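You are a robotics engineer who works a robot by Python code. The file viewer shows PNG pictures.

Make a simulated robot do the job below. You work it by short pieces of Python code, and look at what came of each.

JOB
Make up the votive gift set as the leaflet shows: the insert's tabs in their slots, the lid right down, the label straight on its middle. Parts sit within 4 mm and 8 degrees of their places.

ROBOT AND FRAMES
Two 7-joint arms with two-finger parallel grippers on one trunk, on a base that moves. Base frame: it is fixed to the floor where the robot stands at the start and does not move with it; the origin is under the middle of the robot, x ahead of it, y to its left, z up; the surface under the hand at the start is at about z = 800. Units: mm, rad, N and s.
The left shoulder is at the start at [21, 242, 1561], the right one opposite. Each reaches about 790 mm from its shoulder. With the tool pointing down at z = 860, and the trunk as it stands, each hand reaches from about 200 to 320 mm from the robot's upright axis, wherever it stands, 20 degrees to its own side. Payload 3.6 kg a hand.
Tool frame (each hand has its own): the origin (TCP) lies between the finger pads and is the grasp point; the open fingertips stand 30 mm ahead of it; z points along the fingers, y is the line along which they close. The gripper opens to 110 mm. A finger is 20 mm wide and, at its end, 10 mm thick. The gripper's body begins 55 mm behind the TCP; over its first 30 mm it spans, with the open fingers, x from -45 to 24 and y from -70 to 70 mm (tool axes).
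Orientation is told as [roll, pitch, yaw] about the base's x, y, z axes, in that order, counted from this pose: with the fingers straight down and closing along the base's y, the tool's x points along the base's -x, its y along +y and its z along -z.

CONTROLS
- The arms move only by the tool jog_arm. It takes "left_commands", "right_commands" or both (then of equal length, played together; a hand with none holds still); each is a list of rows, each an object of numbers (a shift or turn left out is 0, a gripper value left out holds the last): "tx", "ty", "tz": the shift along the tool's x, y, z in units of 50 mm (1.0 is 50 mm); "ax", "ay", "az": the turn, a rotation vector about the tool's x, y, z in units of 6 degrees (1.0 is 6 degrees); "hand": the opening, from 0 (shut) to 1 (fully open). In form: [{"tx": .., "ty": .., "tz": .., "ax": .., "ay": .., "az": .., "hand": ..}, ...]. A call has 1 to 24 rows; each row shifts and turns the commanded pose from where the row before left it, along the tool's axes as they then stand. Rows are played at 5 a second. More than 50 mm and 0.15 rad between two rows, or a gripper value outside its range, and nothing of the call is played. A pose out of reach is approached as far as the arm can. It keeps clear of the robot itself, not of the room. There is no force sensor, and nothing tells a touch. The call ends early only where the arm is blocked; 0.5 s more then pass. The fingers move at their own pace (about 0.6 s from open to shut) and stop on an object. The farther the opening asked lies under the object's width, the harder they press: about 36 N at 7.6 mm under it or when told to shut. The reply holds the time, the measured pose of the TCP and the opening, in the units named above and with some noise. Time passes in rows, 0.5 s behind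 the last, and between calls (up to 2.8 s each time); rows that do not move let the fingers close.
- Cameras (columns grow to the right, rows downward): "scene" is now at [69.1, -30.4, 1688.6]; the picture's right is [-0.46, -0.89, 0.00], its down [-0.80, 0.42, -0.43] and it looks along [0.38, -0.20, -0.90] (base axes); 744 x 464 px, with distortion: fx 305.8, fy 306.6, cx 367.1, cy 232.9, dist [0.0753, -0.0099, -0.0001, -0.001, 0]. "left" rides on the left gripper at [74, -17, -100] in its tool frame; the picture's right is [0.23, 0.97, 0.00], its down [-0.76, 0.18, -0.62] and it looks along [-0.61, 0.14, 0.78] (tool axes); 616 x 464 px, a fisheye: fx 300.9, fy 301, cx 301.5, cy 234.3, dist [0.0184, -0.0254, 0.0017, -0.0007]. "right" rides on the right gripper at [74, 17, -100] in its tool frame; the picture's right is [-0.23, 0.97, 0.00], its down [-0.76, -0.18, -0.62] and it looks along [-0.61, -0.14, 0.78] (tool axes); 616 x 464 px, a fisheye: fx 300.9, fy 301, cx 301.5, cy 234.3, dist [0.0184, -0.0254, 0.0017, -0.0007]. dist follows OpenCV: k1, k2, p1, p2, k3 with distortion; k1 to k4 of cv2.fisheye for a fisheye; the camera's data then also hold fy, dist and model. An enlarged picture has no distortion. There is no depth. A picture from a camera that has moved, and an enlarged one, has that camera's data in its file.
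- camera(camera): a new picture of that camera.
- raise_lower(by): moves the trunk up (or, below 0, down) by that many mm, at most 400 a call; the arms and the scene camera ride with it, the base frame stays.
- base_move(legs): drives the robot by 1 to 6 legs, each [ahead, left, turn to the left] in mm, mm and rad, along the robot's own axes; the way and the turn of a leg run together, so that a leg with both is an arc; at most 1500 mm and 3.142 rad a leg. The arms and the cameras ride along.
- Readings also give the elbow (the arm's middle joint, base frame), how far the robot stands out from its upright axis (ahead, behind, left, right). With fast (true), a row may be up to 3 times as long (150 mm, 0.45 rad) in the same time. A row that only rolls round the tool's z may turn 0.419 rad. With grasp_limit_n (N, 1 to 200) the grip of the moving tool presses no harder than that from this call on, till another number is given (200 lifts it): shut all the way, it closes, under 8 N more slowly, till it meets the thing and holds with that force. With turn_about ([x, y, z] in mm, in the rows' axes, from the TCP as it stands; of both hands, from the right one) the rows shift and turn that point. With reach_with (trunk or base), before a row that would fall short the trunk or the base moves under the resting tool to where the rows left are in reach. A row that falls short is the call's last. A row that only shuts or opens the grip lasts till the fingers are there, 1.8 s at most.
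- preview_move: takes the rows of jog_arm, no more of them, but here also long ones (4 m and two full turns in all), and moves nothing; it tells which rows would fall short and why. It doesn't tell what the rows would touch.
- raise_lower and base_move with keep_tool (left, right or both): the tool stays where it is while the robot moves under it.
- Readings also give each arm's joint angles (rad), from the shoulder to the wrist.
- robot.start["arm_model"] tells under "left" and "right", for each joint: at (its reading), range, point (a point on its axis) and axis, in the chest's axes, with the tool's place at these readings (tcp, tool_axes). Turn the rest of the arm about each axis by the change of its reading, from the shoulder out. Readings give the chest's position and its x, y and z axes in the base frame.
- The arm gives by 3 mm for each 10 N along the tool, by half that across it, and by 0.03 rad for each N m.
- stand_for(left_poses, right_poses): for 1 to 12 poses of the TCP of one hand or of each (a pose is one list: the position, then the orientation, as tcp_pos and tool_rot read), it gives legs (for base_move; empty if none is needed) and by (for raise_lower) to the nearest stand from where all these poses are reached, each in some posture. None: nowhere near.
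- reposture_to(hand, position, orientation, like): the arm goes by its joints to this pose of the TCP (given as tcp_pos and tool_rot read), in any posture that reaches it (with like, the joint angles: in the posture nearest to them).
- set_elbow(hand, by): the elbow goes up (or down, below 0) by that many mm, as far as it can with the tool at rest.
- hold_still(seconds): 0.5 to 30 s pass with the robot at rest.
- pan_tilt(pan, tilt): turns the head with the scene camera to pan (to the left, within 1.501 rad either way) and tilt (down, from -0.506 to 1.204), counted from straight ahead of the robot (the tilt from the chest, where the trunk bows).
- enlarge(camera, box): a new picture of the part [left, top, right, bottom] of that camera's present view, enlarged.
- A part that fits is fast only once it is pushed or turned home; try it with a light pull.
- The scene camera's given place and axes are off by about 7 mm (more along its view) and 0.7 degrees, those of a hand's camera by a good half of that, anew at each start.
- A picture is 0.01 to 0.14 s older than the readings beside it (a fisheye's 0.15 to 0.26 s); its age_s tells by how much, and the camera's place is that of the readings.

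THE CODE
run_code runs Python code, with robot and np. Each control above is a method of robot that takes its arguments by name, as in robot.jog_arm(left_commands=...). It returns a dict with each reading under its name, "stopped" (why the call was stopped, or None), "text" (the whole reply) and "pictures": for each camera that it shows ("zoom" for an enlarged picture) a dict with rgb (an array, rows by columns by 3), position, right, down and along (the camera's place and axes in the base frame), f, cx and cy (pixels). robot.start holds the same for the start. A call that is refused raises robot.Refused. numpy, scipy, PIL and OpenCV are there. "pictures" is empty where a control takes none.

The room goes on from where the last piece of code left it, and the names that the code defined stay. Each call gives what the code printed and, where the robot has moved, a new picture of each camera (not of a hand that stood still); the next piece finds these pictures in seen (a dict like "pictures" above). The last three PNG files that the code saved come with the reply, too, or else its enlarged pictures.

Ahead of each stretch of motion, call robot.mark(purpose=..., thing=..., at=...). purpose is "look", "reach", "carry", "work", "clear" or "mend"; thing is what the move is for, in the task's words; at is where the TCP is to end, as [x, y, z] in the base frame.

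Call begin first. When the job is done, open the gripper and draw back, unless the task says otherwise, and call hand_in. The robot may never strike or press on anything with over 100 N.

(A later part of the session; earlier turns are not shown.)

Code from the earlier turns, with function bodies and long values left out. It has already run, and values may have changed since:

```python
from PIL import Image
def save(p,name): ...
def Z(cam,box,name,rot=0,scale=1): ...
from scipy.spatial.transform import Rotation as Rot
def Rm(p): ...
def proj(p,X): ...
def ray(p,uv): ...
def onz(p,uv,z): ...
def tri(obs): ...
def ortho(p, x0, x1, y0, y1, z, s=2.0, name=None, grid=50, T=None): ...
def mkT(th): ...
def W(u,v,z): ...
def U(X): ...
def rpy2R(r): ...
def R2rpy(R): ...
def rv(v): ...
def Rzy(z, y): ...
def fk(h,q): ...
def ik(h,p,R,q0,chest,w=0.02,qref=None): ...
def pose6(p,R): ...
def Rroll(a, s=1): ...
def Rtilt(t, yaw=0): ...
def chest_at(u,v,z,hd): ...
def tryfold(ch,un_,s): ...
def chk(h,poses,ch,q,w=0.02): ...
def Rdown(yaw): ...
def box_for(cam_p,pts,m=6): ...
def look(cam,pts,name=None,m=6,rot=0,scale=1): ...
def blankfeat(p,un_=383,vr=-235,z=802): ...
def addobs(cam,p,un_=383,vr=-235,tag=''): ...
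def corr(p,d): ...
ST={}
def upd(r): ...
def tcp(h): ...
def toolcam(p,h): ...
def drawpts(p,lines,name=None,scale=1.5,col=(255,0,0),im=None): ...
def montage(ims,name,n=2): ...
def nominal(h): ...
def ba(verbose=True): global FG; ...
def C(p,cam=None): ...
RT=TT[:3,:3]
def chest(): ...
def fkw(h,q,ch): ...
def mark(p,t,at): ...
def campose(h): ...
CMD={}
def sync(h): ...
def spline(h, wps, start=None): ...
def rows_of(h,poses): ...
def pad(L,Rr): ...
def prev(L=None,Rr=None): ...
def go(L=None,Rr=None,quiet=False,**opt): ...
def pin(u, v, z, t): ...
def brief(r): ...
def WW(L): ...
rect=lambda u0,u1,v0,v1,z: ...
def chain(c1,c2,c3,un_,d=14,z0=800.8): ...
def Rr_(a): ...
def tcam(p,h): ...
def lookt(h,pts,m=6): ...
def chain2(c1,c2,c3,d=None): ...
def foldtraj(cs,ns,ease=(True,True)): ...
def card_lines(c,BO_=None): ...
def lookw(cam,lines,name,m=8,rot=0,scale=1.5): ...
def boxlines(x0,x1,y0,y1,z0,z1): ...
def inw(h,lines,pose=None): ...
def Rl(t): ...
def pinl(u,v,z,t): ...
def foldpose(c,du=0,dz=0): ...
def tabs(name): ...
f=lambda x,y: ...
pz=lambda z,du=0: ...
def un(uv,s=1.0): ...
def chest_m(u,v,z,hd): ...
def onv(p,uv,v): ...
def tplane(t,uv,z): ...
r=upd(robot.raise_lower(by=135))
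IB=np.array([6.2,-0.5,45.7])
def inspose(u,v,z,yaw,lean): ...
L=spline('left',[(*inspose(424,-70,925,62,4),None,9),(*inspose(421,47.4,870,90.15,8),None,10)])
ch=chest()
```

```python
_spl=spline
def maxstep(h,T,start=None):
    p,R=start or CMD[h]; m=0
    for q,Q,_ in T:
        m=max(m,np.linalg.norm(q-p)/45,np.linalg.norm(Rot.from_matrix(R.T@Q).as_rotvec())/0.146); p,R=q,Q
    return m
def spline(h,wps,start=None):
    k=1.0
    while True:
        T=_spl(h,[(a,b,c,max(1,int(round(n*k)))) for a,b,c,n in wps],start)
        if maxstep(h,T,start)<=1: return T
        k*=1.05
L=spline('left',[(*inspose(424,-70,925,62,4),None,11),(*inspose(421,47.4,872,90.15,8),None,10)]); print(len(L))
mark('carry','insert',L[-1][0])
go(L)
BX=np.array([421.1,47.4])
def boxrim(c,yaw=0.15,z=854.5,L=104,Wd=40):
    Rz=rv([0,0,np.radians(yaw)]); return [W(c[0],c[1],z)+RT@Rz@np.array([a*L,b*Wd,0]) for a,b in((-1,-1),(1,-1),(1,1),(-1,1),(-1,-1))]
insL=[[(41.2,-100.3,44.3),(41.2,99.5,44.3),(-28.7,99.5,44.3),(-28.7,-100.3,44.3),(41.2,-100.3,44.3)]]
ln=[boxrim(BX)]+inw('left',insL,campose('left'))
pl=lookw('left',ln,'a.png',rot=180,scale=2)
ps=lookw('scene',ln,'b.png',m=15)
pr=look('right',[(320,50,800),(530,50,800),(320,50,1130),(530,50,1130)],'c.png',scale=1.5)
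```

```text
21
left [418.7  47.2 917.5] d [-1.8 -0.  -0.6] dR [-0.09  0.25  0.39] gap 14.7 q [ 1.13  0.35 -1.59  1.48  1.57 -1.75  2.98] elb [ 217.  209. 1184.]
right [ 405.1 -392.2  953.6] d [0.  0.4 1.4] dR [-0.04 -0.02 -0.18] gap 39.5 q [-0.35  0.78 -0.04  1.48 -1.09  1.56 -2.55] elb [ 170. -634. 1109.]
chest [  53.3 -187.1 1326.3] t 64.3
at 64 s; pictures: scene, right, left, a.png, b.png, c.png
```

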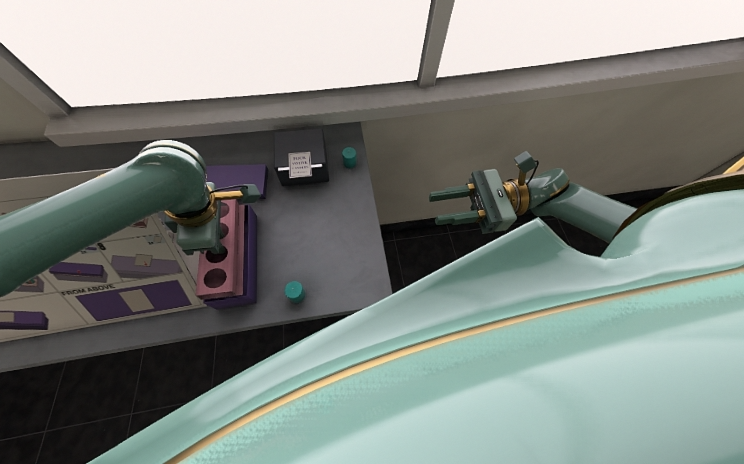

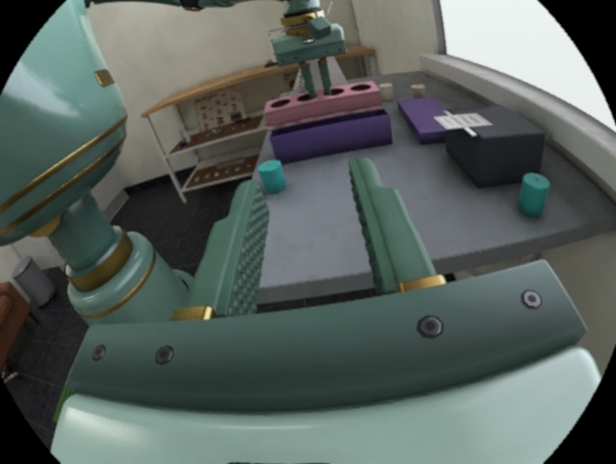

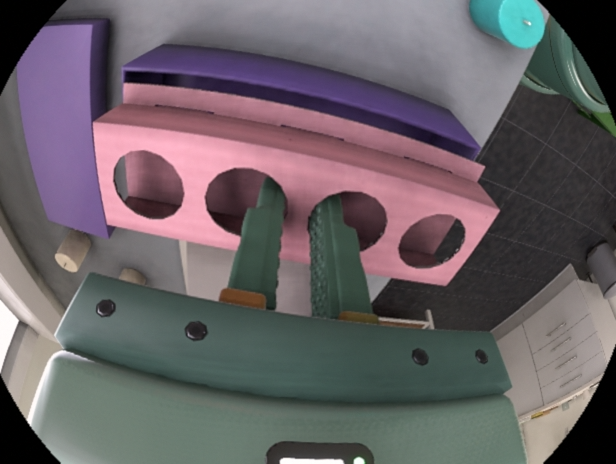

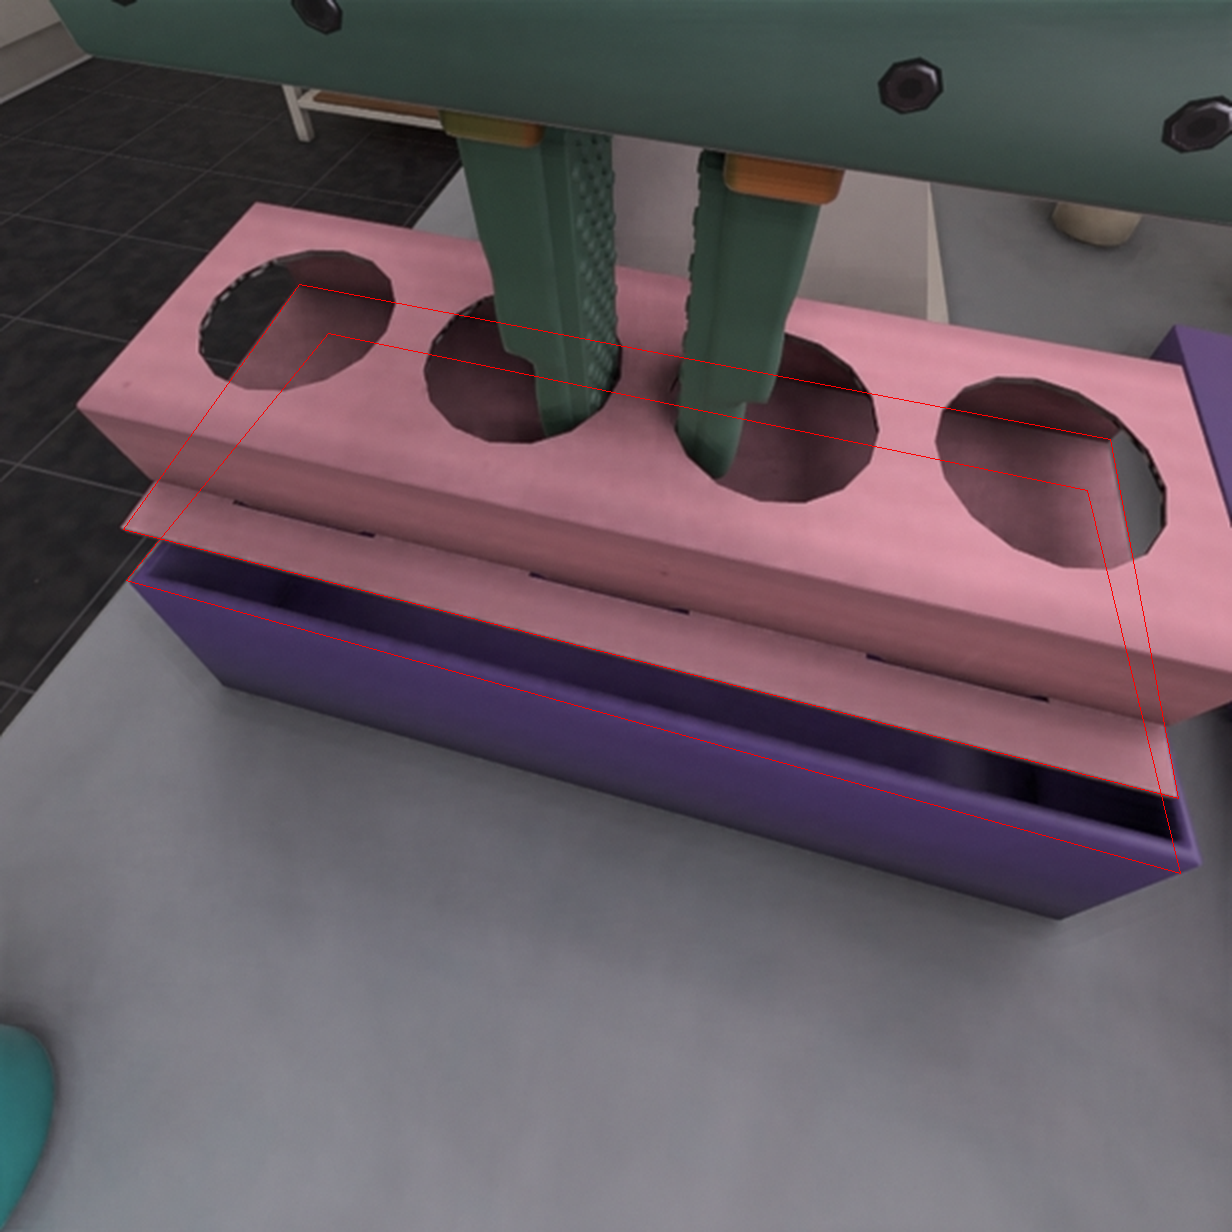

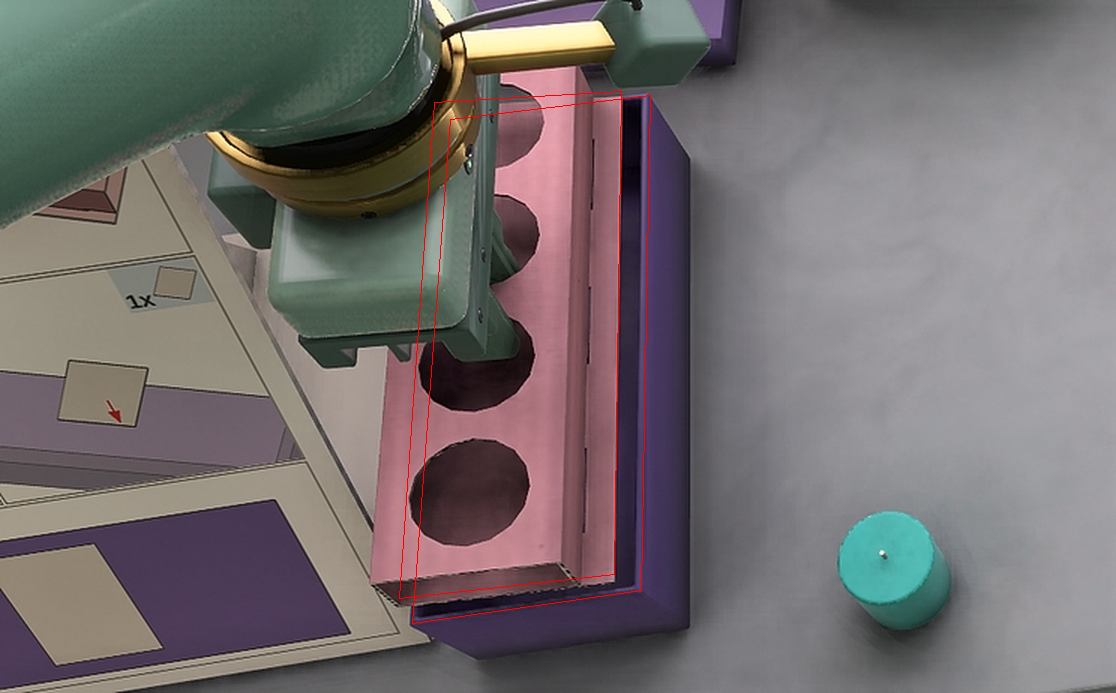

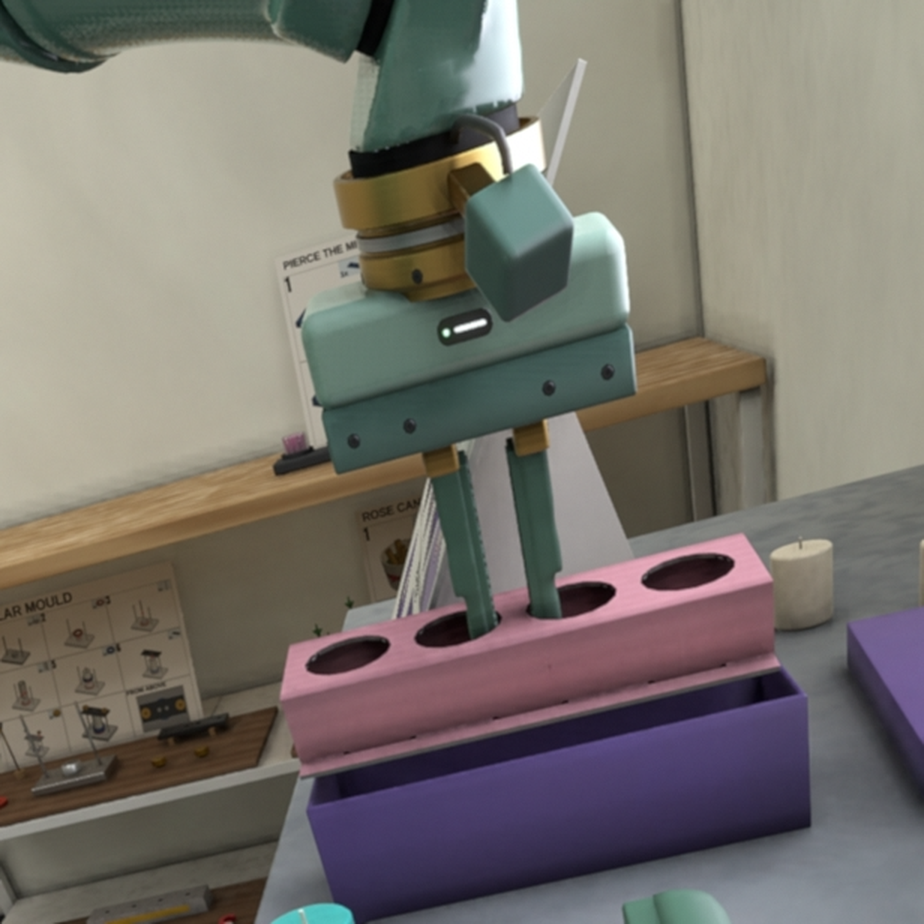

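```python
q=C(pl)
for z in (854.5,856):
  for n,uv in (('out near',(128,580)),('out far',(1201,863)),('in near',(150,567)),('in far',(1184,842))): print(z,n,U(onz(q,un(uv,2),z)).round(1))
for n,uv in (('bot near',(224,687)),('bot far',(1061,919))): print(n,U(onz(q,un(uv,2),800)).round(1))
print(np.round([U(x) for x in ln[1]],1))
q=C(ps)
for n,uv in (('nr',(643,589)),('nl',(412,622)),('fr',(651,96))): print(n,U(onz(q,(uv[0]/1.5,uv[1]/1.5),855)).round(1))
for n,uv in (('ins nr',(616,581)),('ins fr',(622,98))): print(n,U(onz(q,(uv[0]/1.5,uv[1]/1.5),868.5)).round(1))
for n,uv in (('ins nl',(399,608)),): print(n,U(onz(q,(uv[0]/1.5,uv[1]/1.5),876.5)).round(1))
```

```text
854.5 out near [317.9   7.2 854.5]
854.5 out far [529.3  10.  854.5]
854.5 in near [320.2  10.9 854.5]
854.5 in far [527.3  12.6 854.5]
856 out near [319.1   6.7 856. ]
856 out far [528.4   9.5 856. ]
856 in near [321.4  10.4 856. ]
856 in far [526.4  12.  856. ]
bot near [319.8   5.8 800. ]
bot far [529.    9.4 800. ]
[[519.9  14.4 868. ]
 [320.1  11.7 868.8]
 [319.2  81.  878.3]
 [519.   83.6 877.5]
 [519.9  14.4 868. ]]
nr [317.6   6.4 855. ]
nl [317.4  86.9 855. ]
fr [524.4   7.  855. ]
ins nr [317.6  11.2 868.5]
ins fr [516.2  13.8 868.5]
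ins nl [316.3  81.5 876.5]
at 64 s; pictures: none, as the robot has not moved
```

```python
L=spline('left',[(*inspose(425.0,48.1,864,89.9,8),None,3),(*inspose(425.0,48.1,845,89.9,8),None,5)])
mark('carry','insert',L[-1][0])
go(L)
ln=[boxrim(BX)]+inw('left',insL,campose('left'))
pl=look('left',[U(x) for l in ln for x in l],'a.png',rot=180,scale=2,m=25)
ps=look('scene',[U(x) for l in ln for x in l],'b.png',m=15,scale=1.5)
```

```text
left [423.7  49.1 890.7] d [-0.8  1.3 -0.4] dR [-0.15  0.21  0.29] gap 14.7 q [ 1.09  0.32 -1.59  1.39  1.51 -1.69  2.9 ] elb [ 213.  198. 1169.]
right [ 405.1 -392.3  953.6] d [0.  0.3 1.4] dR [-0.04 -0.02 -0.07] gap 39.5 q [-0.35  0.78 -0.04  1.48 -1.09  1.56 -2.55] elb [ 170. -634. 1109.]
chest [  53.3 -187.2 1326.3] t 66.2
at 66 s; pictures: scene, left, a.png, b.png
```

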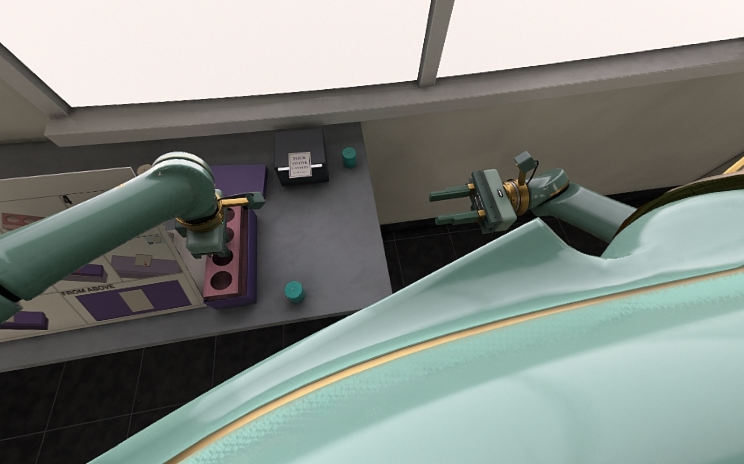

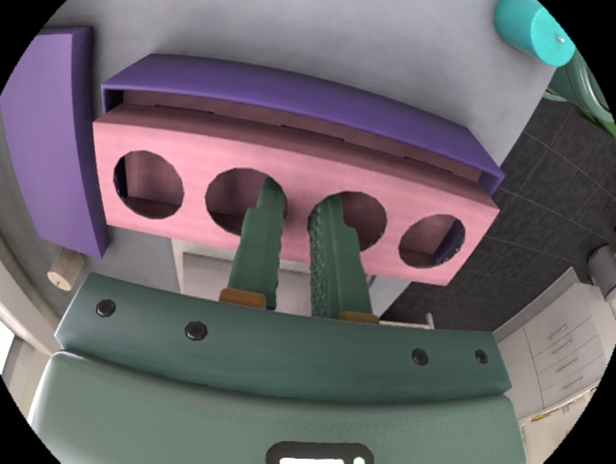

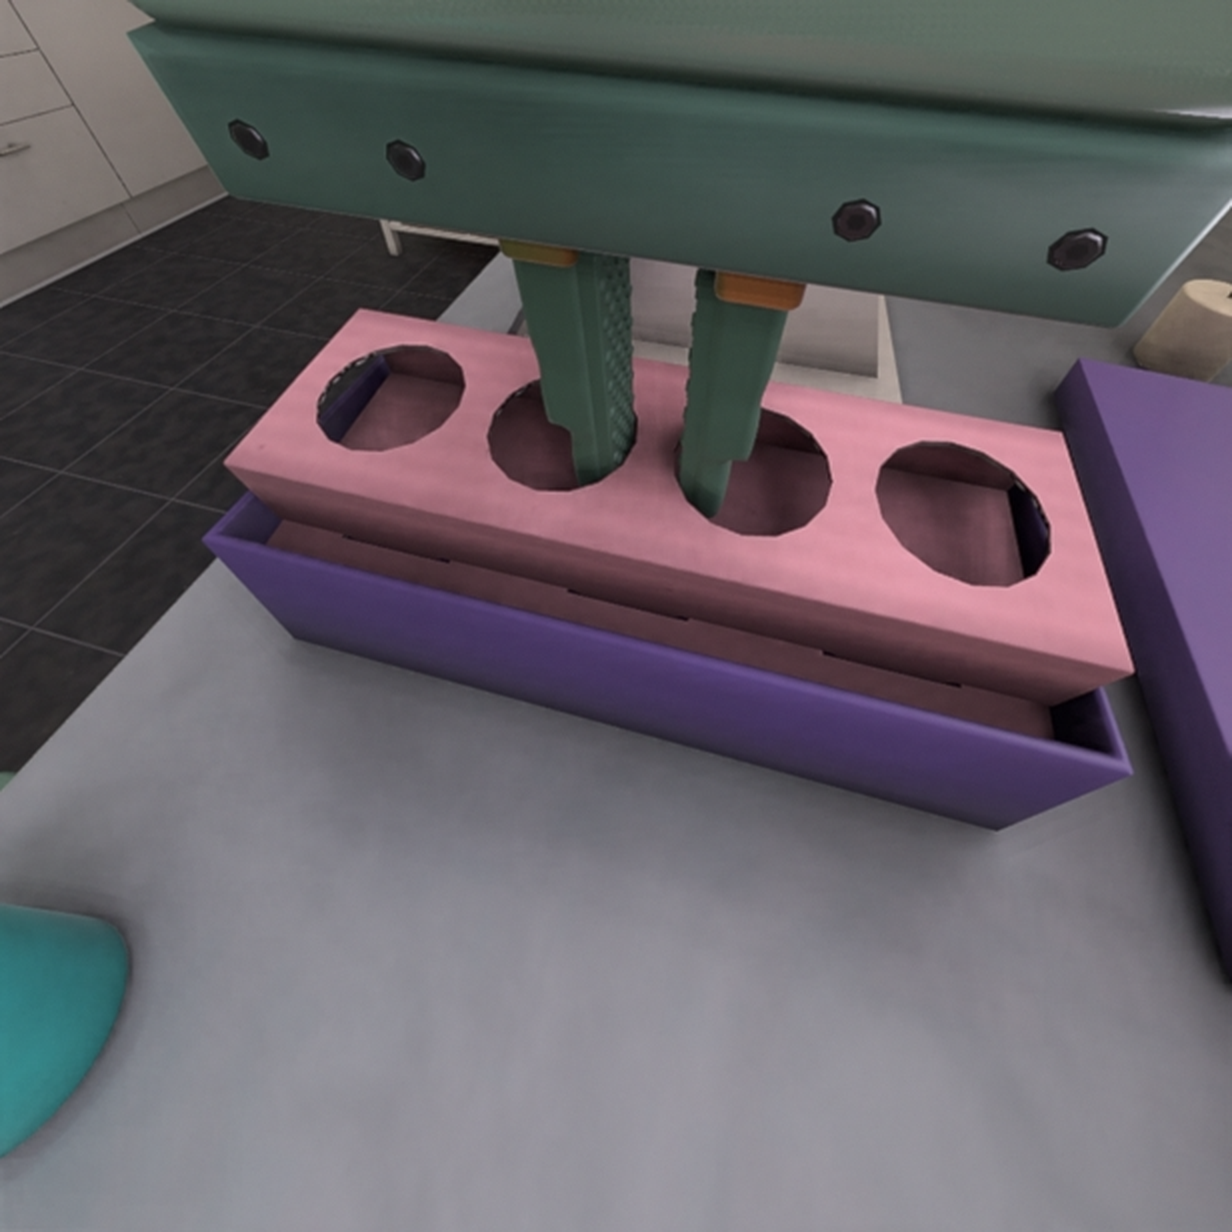

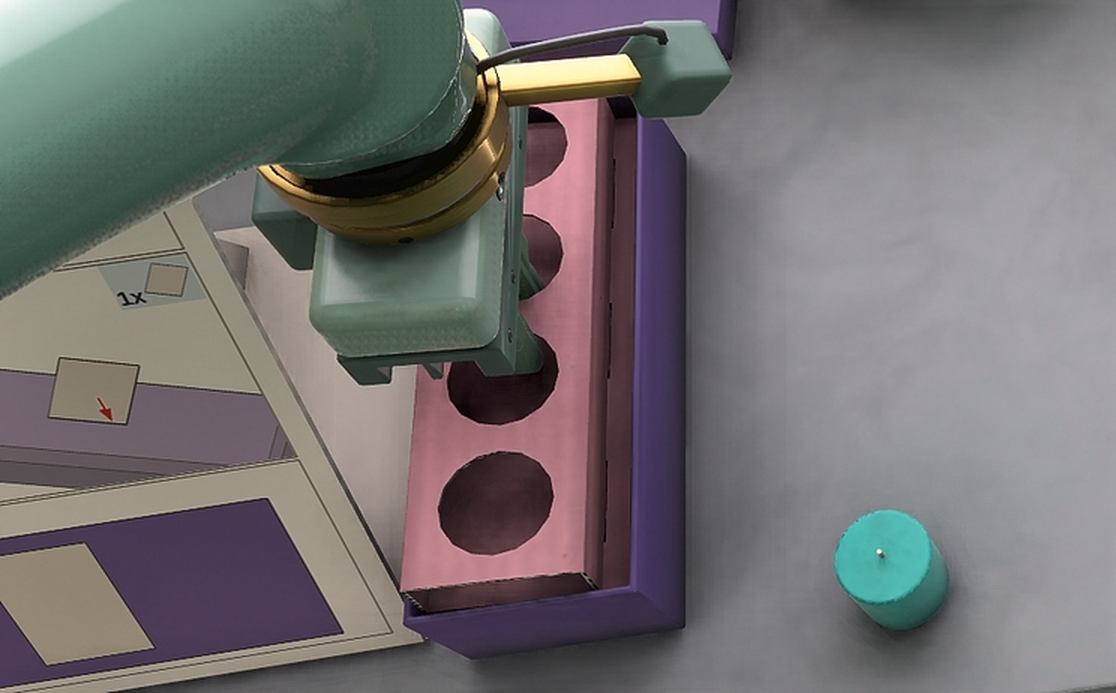

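```python
L=spline('left',[(*inspose(425.2,47,814,89.9,8),None,6),(*inspose(425.2,25,810,89.9,6),None,5),(*inspose(425.2,7.5,807,89.9,2),None,5)])
mark('carry','insert',L[-1][0])
go(L,quiet=True)
L=spline('left',[(*inspose(425.2,10.3,803.2,89.9,0),None,4)])
go(L)
BX=np.array([423.5,10.5])
ln=[boxrim(BX)]+inw('left',insL,campose('left'))
pl=look('left',[U(x) for l in ln for x in l],'a.png',rot=180,scale=2,m=12)
ps=look('scene',[U(x) for l in ln for x in l],'b.png',m=15,scale=1.5)
```

```text
left [423.7  15.8 848.2] d [-1.  -0.7 -0.7] dR [ 0.   -0.11  0.2 ] gap 14.7 q [ 0.98  0.26 -1.54  1.26  1.44 -1.5   2.75] elb [ 206.  181. 1143.]
right [ 404.9 -392.4  953.6] d [-0.1  0.2  1.4] dR [-0.04 -0.03 -0.01] gap 39.5 q [-0.35  0.78 -0.04  1.48 -1.09  1.56 -2.55] elb [ 170. -634. 1109.]
chest [  52.4 -189.5 1327.2] t 70.6
at 71 s; pictures: scene, right, left, a.png, b.png
```

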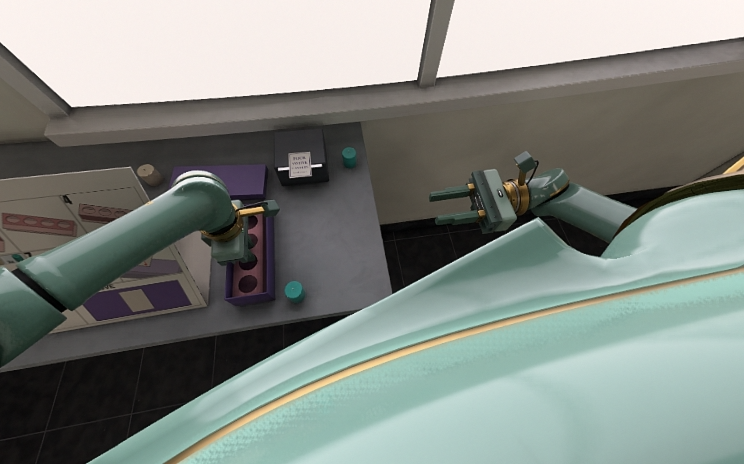

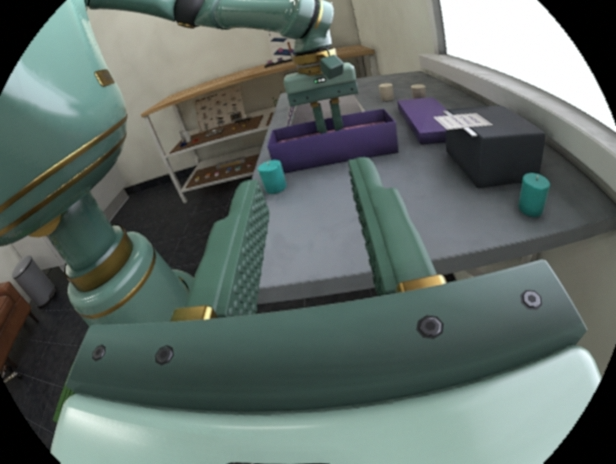

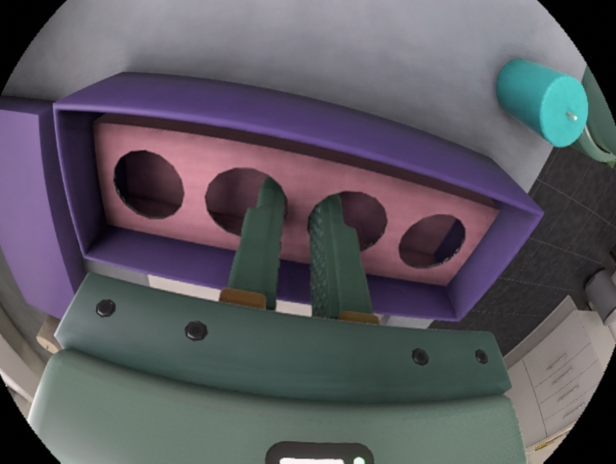

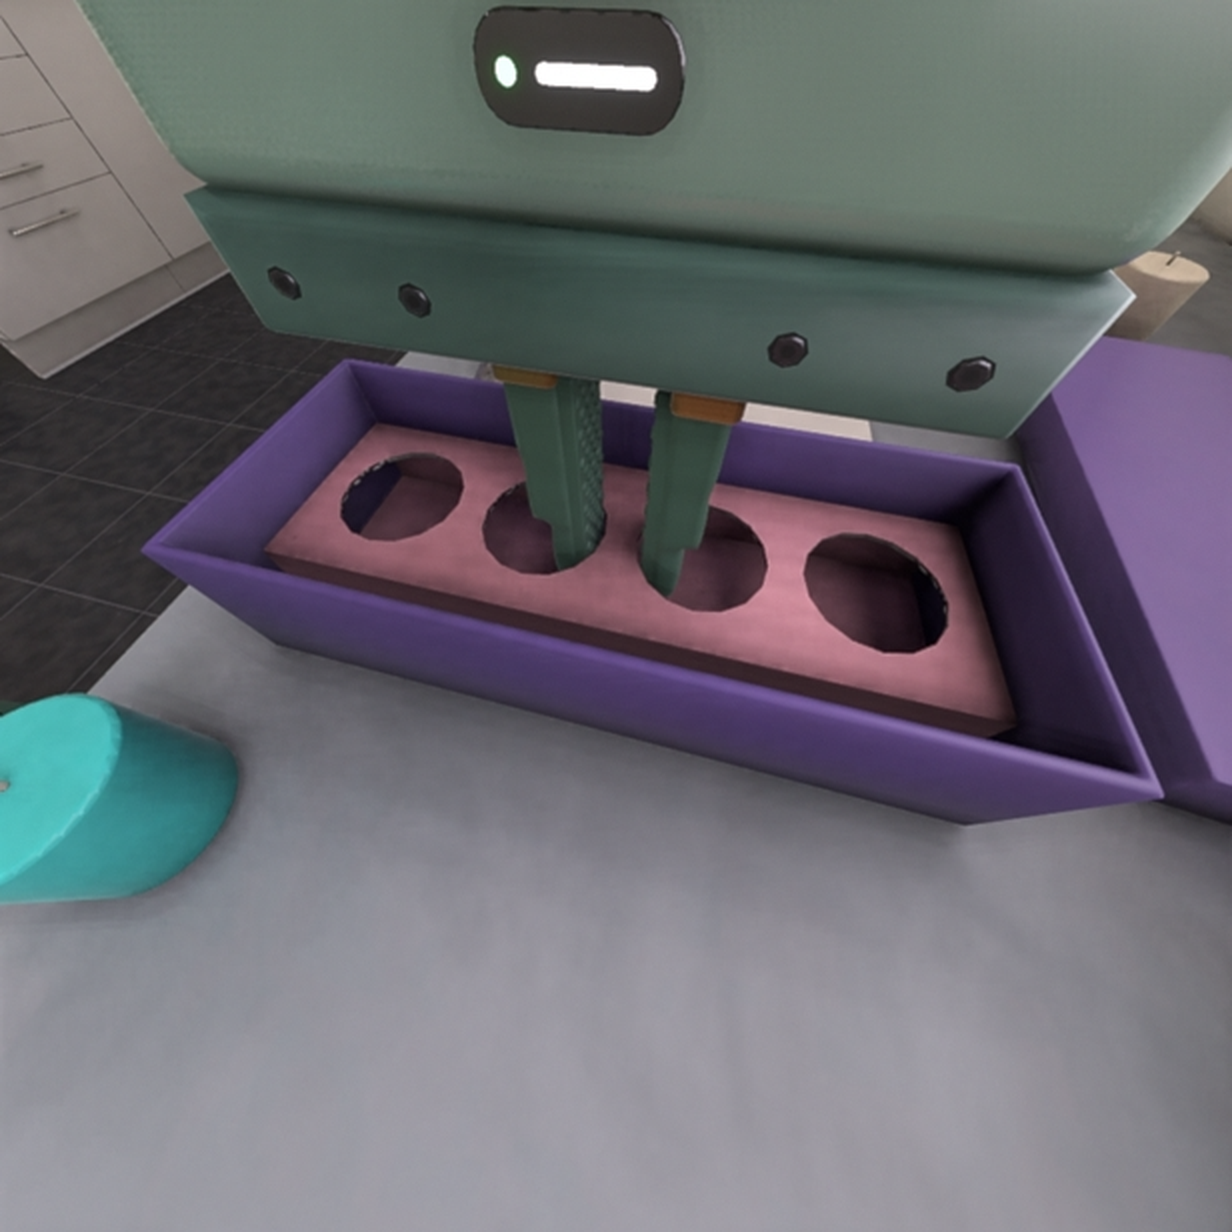

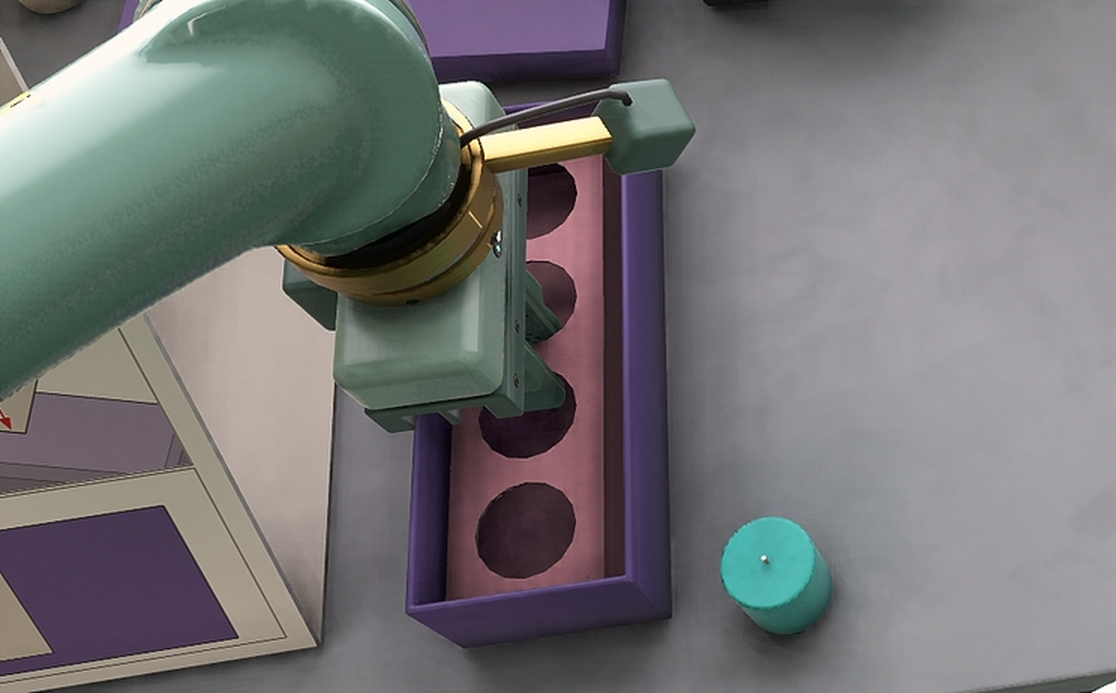

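```python
t=tcam(pl,'left')
for z in (-7,-8,-9):
    P=np.array([tplane(t,un(uv,2),z) for uv in((141,551),(1165,797),(1018,464),(345,359))]); print(z,np.round(P,1).tolist(),np.linalg.norm(P[0]-P[1]),np.linalg.norm(P[2]-P[3]),P.mean(0))
P=np.array([tplane(t,un(uv,2),16.3) for uv in((265,550),(1015,724),(950,524),(377,423))]); print(np.round(P,1).tolist(),P.mean(0))
for z in (47,48,49):
    P=np.array([tplane(t,un(uv,2),z) for uv in((283,643),(968,826))]); print(z,np.round(P,1).tolist(),np.linalg.norm(P[0]-P[1]))
# teal 1
c1=[(300,-90,800),(300,-50,800),(340,-90,850),(340,-50,850)]
a=look('scene',c1,m=6); b=look('left',c1,m=10); c=look('right',c1,m=6)
montage([Image.fromarray(x['rgb']) for x in(a,b,c)],'a.png'); T1=[a,b,c]
```

```text
-7 [[46.0, 103.5, -7.0], [46.1, -103.8, -7.0], [-32.5, -103.2, -7.0], [-33.0, 102.7, -7.0]] 207.29866603587428 205.8859732915755 [ 6.659 -0.206 -7.   ]
-8 [[46.4, 102.1, -8.0], [46.4, -102.8, -8.0], [-31.3, -102.2, -8.0], [-31.8, 101.4, -8.0]] 204.9791318011095 203.58224614928386 [ 7.442 -0.39  -8.   ]
-9 [[46.7, 100.8, -9.0], [46.8, -101.9, -9.0], [-30.1, -101.2, -9.0], [-30.5, 100.0, -9.0]] 202.65959756634467 201.2785190069923 [ 8.224 -0.574 -9.   ]
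[[29.3, 99.8, 16.3], [29.9, -100.1, 16.3], [-28.0, -97.7, 16.3], [-28.3, 98.4, 16.3]] [ 0.693  0.104 16.3  ]
47 [[45.8, 101.0, 47.0], [46.9, -103.7, 47.0]] 204.72029123101117
48 [[45.6, 101.8, 48.0], [46.7, -104.3, 48.0]] 206.1481989302304
49 [[45.4, 102.6, 49.0], [46.4, -105.0, 49.0]] 207.57610662944964
at 71 s; pictures: a.png
```

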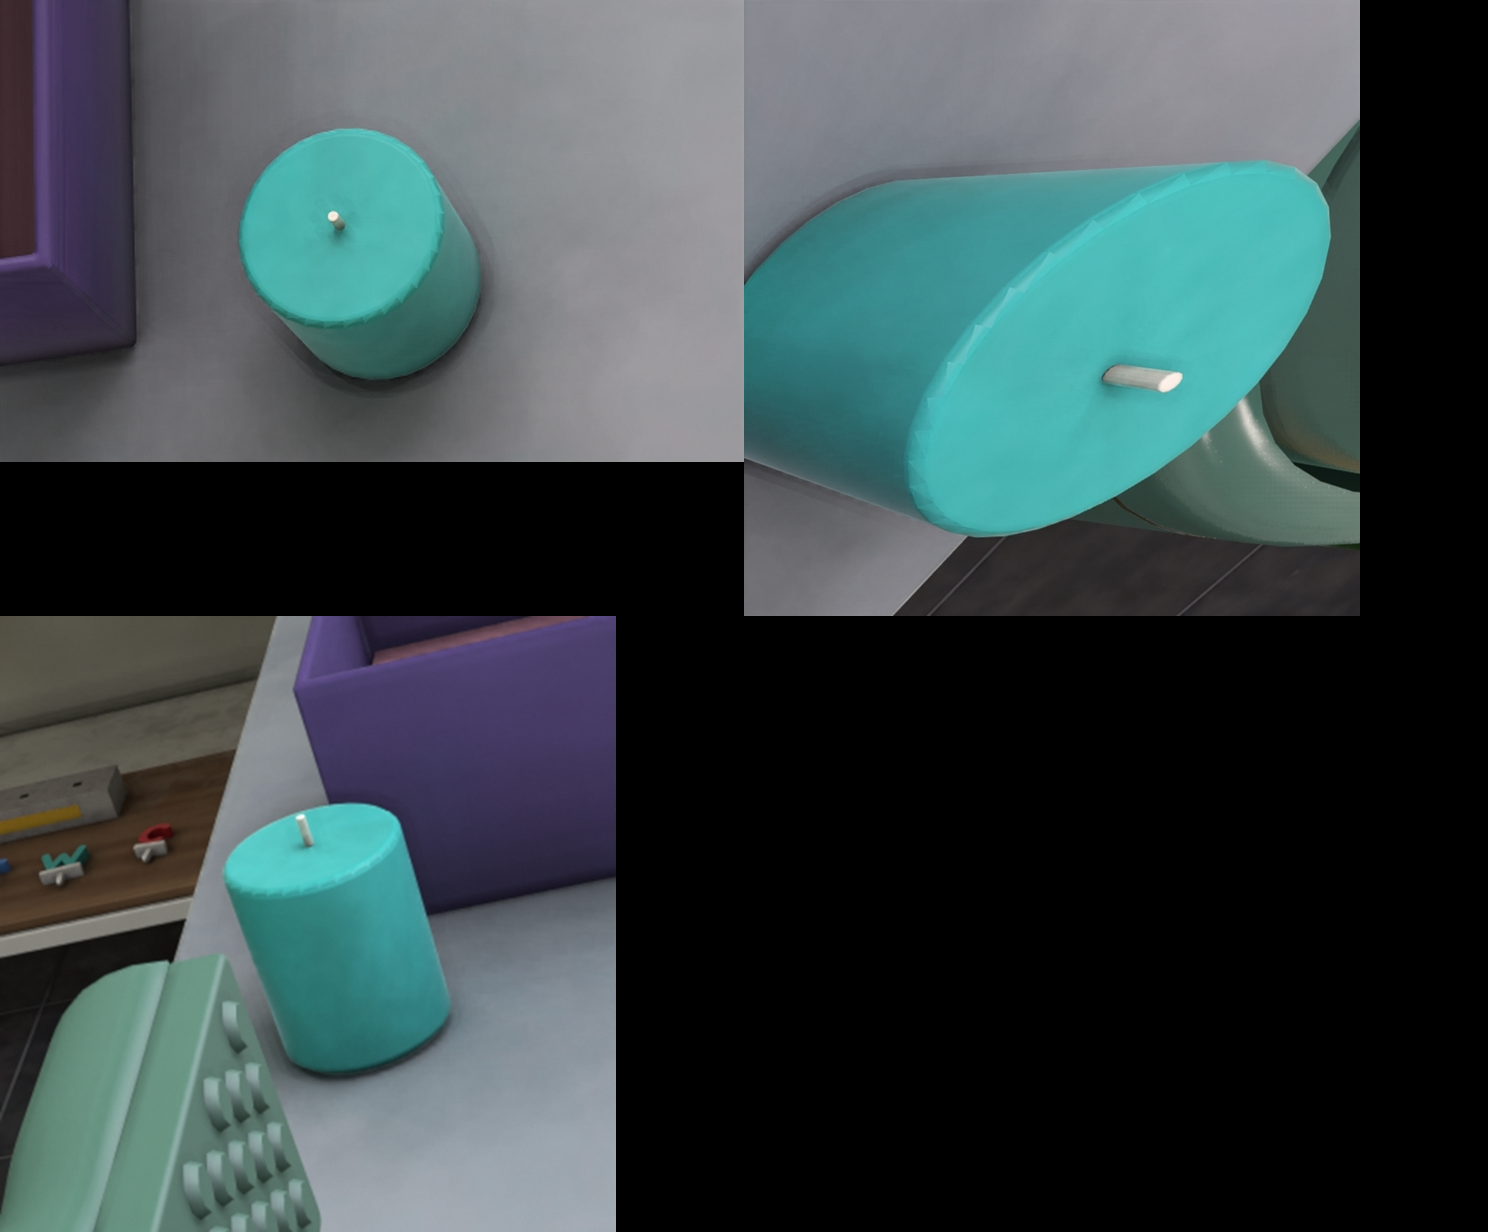

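```python
X,e=tri([(C(T1[0]),(340,229)),(C(T1[1]),(368,376)),(C(T1[2]),(308,228))]); print(U(X),e)
X2,e=tri([(C(T1[0]),(333,216)),(C(T1[1]),(426,381)),(C(T1[2]),(301,202))]); print(U(X2),e)
print('dia',np.linalg.norm(onz(C(T1[0]),(239,232),X[2])-onz(C(T1[0]),(446,226),X[2])))
TE1=U(X)
p0,R0_=CMD['left']
L=[(p0-[0,0,0.7],R0_,None),(p0-[0,0,1.2],R0_,None),(p0-[0,0,1.2],R0_,36),(p0-[0,0,1.2],R0_,36)]
mark('clear','insert',L[-1][0])
go(L,grasp_limit_n=20)
ch=chest()
chk('left',[('t1',W(TE1[0],TE1[1],853),Rdown(90)),('t1up',W(TE1[0],TE1[1],925),Rdown(90)),('t1',W(TE1[0],TE1[1],853),Rdown(60)),('t1',W(TE1[0],TE1[1],853),Rdown(0)),('h',W(351,16,925),Rdown(0)),('h',W(351,16,857),Rdown(0))],ch,np.array(ST['left_joint angles']))
```

```text
[321.562 -76.642 841.476] [1.139 0.772 1.172]
[322.02  -76.829 847.236] [0.873 0.624 0.903]
dia 35.86463522417444
left [422.9  16.4 846.5] d [-1.8 -0.1 -1.2] dR [ 0.   -0.11  0.2 ] gap 35.4 q [ 0.98  0.26 -1.54  1.25  1.44 -1.49  2.74] elb [ 205.  180. 1141.]
right [ 405.1 -392.2  953.6] d [0.  0.4 1.4] dR [-0.04 -0.02 -0.13] gap 39.5 q [-0.36  0.78 -0.04  1.48 -1.09  1.56 -2.55] elb [ 170. -634. 1109.]
chest [  52.6 -189.4 1327.2] t 71.7
t1         [ 0.38  0.13 -1.02  1.64  1.06 -2.09  2.97] err 0.0 0.000 elbow [  92.  100. 1035.] wrist [ 322.  -77. 1043.]
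t1up       [ 0.15 -0.14 -0.65  1.83  1.05 -2.65  2.97] err 0.0 0.000 elbow [  59.    5. 1023.] wrist [ 322.  -77. 1115.]
t1         [ 0.27  0.06 -0.88  1.64  0.95 -2.15  2.34] err 0.0 0.000 elbow [  72.   69. 1025.] wrist [ 322.  -77. 1043.]
t1         [ 0.42  0.16 -1.08  1.64  1.1  -2.06  1.44] err 0.0 0.000 elbow [ 101.  111. 1041.] wrist [ 322.  -77. 1043.]
h          [ 0.57  0.35 -0.96  1.8   1.45 -2.25  1.48] err 0.0 0.000 elbow [ 116.  180. 1074.] wrist [ 351.   16. 1115.]
h          [ 0.52  0.33 -1.01  1.61  1.2  -1.96  1.25] err 0.0 0.000 elbow [ 105.  169. 1063.] wrist [ 351.   16. 1047.]
at 72 s; pictures: scene, right, left
```

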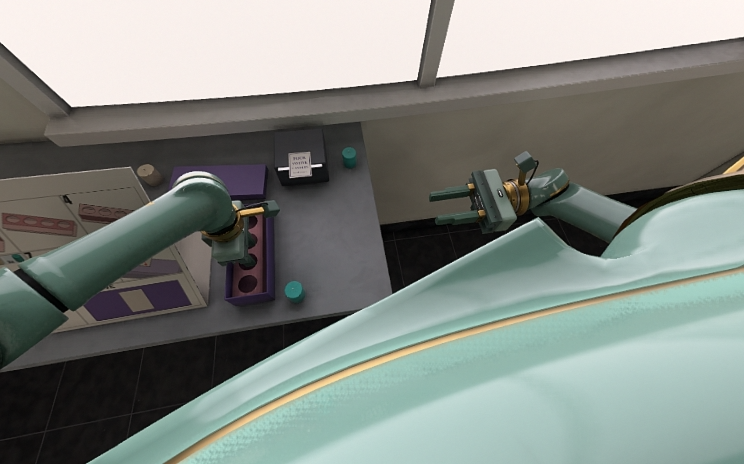

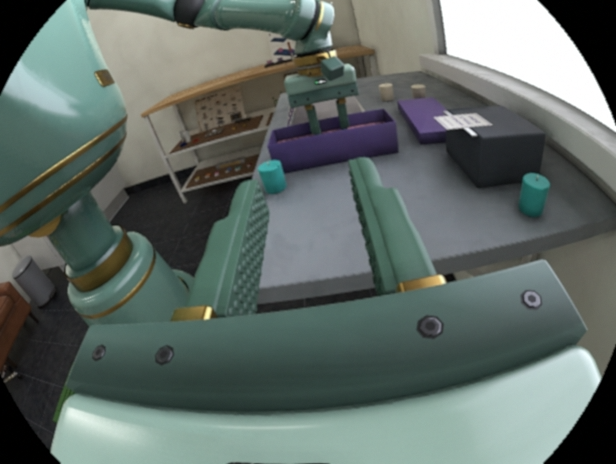

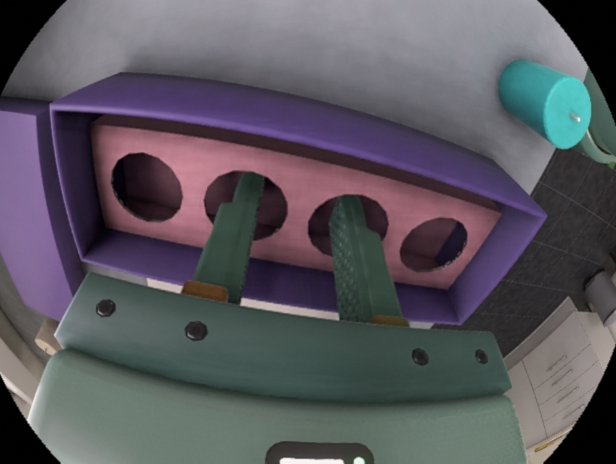

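```python
CMD['left']=(CMD['left'][0]+W(-1.2,0,-0.8),CMD['left'][1])
p0,R0_=CMD['left']
L=spline('left',[(p0+[0,0,30],R0_,36,3),(p0+W(-8,-5,52),Rdown(80),48,3),(W(TE1[0]+12,TE1[1]+10,897),Rdown(14),48,9),(W(TE1[0],TE1[1],882),Rdown(0),48,4)]); print(len(L))
prev(L)
mark('reach','teal candle',L[-1][0])
go(L)
def circle(c,r,z,n=32): return [W(c[0]+r*np.cos(a),c[1]+r*np.sin(a),z) for a in np.linspace(0,2*np.pi,n+1)]
pl=lookw('left',[circle(TE1,17.75,841.5),circle(TE1,17.75,800)],'a.png',rot=180,m=30); print(U(campose('left')[0]))
ps=look('scene',[(315,-35,800),(530,-35,800),(315,55,855),(530,55,855)],'b.png',m=5,scale=1.5)
```

```text
20
preview: every row is in reach
left [322.3 -77.2 881.7] d [ 0.7 -0.6 -0.3] dR [-0.17 -0.17  0.26] gap 47.6 q [ 1.    0.26 -1.72  1.73  1.42 -1.67  1.74] elb [ 205.  180. 1140.]
right [ 405.1 -392.3  953.6] d [0.  0.3 1.4] dR [ 0.06  0.03 -0.01] gap 39.5 q [-0.35  0.78 -0.04  1.48 -1.09  1.56 -2.55] elb [ 170. -634. 1109.]
chest [  52.6 -189.5 1327.2] t 76.0
[323.224 -77.732 882.102]
at 76 s; pictures: scene, left, a.png, b.png
```

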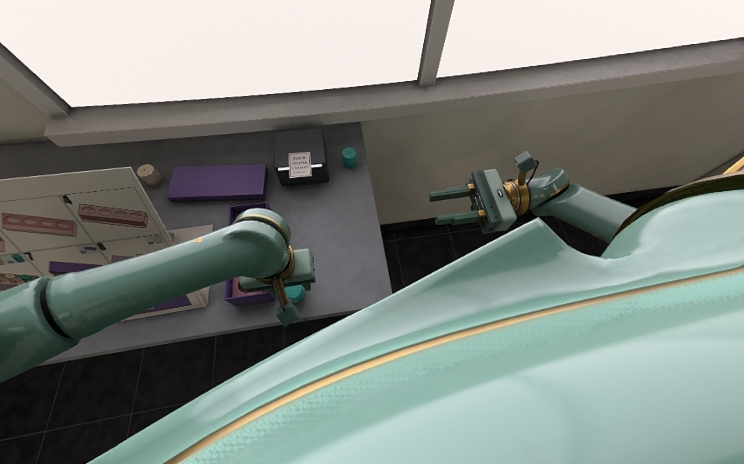

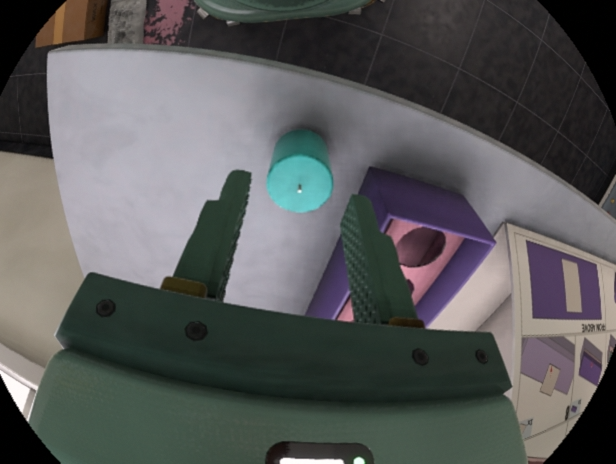

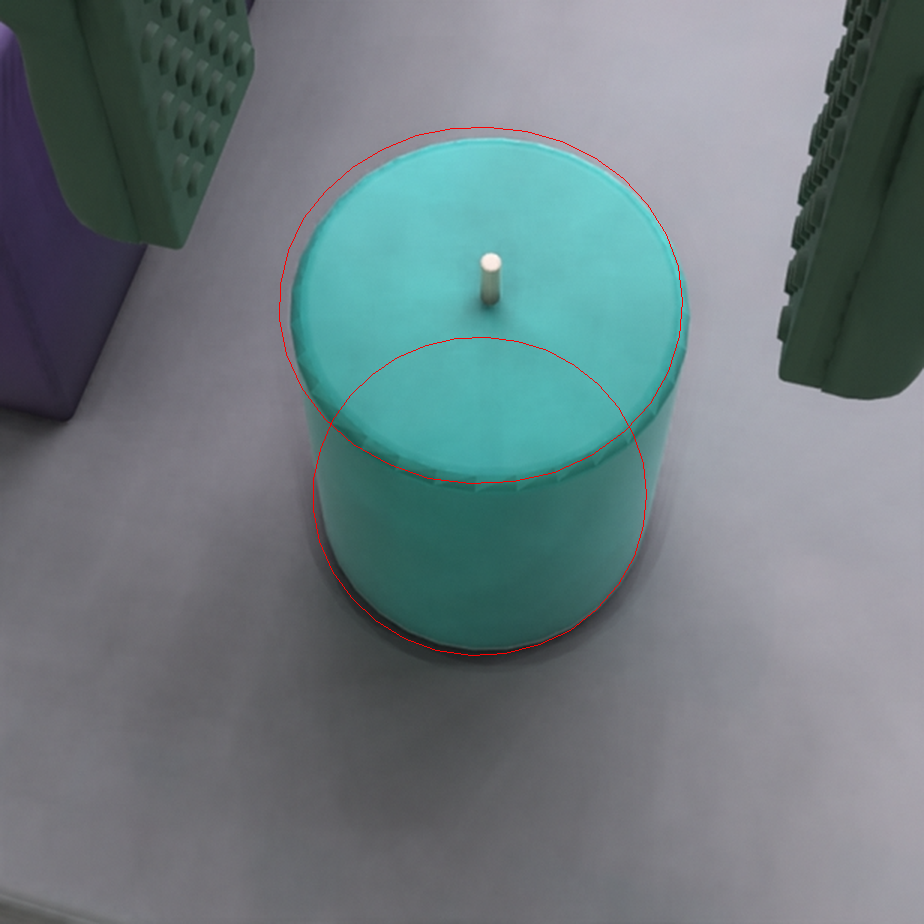

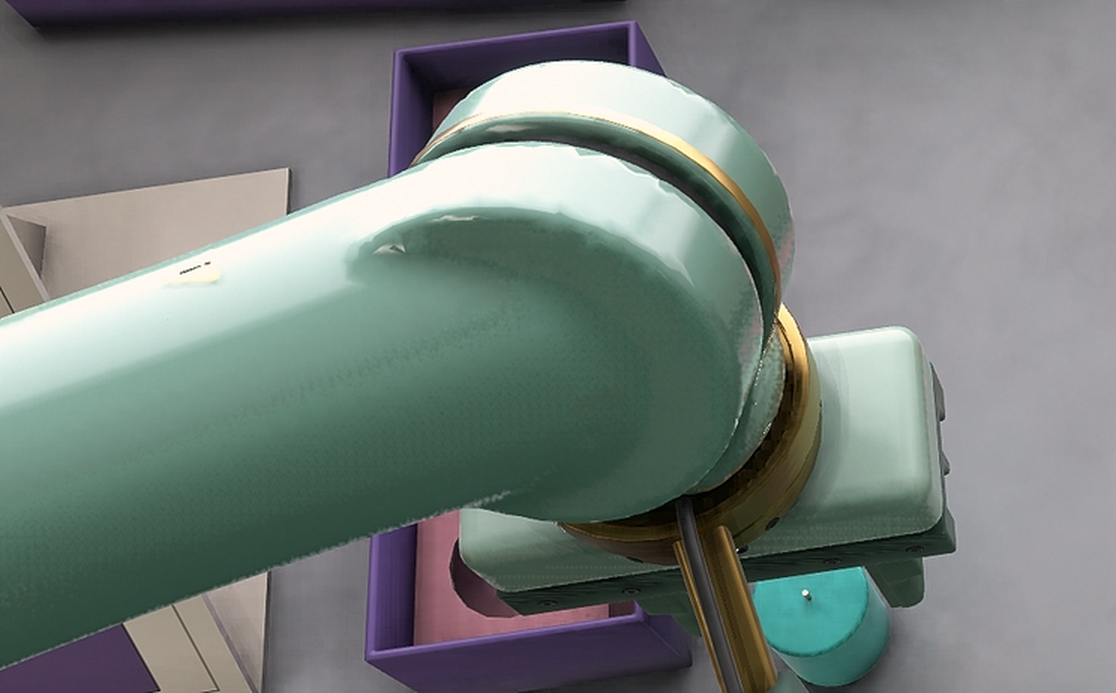

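```python
pg=CMD['left'][0]+W(-2.2,0.2,-21.2); Rg=rv(W(*np.radians([0.15,0.15,0])))@Rdown(0)
mark('reach','teal candle',pg)
go(spline('left',[(pg,Rg,48,4)]),quiet=True)
go([(pg,Rg,0)],grasp_limit_n=16)
H=[np.array([351.3+48*i,15.6]) for i in range(4)]
L=spline('left',[(pg+W(0,0,50),Rg,None,4),(W(333,-35,928),Rg,None,3),(W(349,12,922),Rg,None,3),(W(H[0][0]-0.7,H[0][1]+0.5,899),Rg,None,4)])
for x in L: print(U(x[0]).round(0),end='')
prev(L)
mark('carry','teal candle',L[-1][0])
go(L)
ZH=831.8
pl=lookw('left',[circle(H[0],19,ZH)]+inw('left',[[(17.5*np.cos(a),17.5*np.sin(a),z) for a in np.linspace(0,6.3,33)] for z in(19,60.5)],campose('left')),'a.png',rot=180,m=12); print(U(campose('left')[0]))
```

```text
left [320.1 -77.6 860.6] d [ 0.8 -1.1 -0.2] dR [-0.21  0.19  0.32] gap 34.2 q [ 0.96  0.25 -1.72  1.67  1.37 -1.62  1.69] elb [ 199.  174. 1130.]
right [ 405.1 -392.3  953.6] d [0.  0.3 1.4] dR [-0.04 -0.02 -0.18] gap 39.5 q [-0.35  0.78 -0.04  1.48 -1.09  1.56 -2.55] elb [ 170. -634. 1109.]
chest [  52.6 -189.5 1327.2] t 78.5
[319. -76. 867.][319. -76. 882.][319. -76. 899.][319. -76. 911.][322. -69. 919.][327. -52. 925.][333. -35. 928.][339. -17. 927.][346.   2. 925.][349.  12. 922.][350.  14. 917.][350.  15. 909.][350.  16. 902.][351.  16. 899.]preview: every row is in reach
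left [351.2  16.4 900.4] d [0.6 0.3 1.4] dR [-0.21  0.19  0.32] gap 34.2 q [ 1.05  0.47 -1.64  1.74  1.5  -1.62  1.49] elb [ 181.  238. 1169.]
right [ 405.1 -392.3  953.6] d [0.  0.3 1.4] dR [ 0.01  0.   -0.01] gap 39.5 q [-0.35  0.78 -0.04  1.48 -1.09  1.56 -2.55] elb [ 170. -634. 1109.]
chest [  52.7 -189.4 1327.2] t 81.8
[351.082  15.347 898.409]
at 82 s; pictures: scene, right, left, a.png
```

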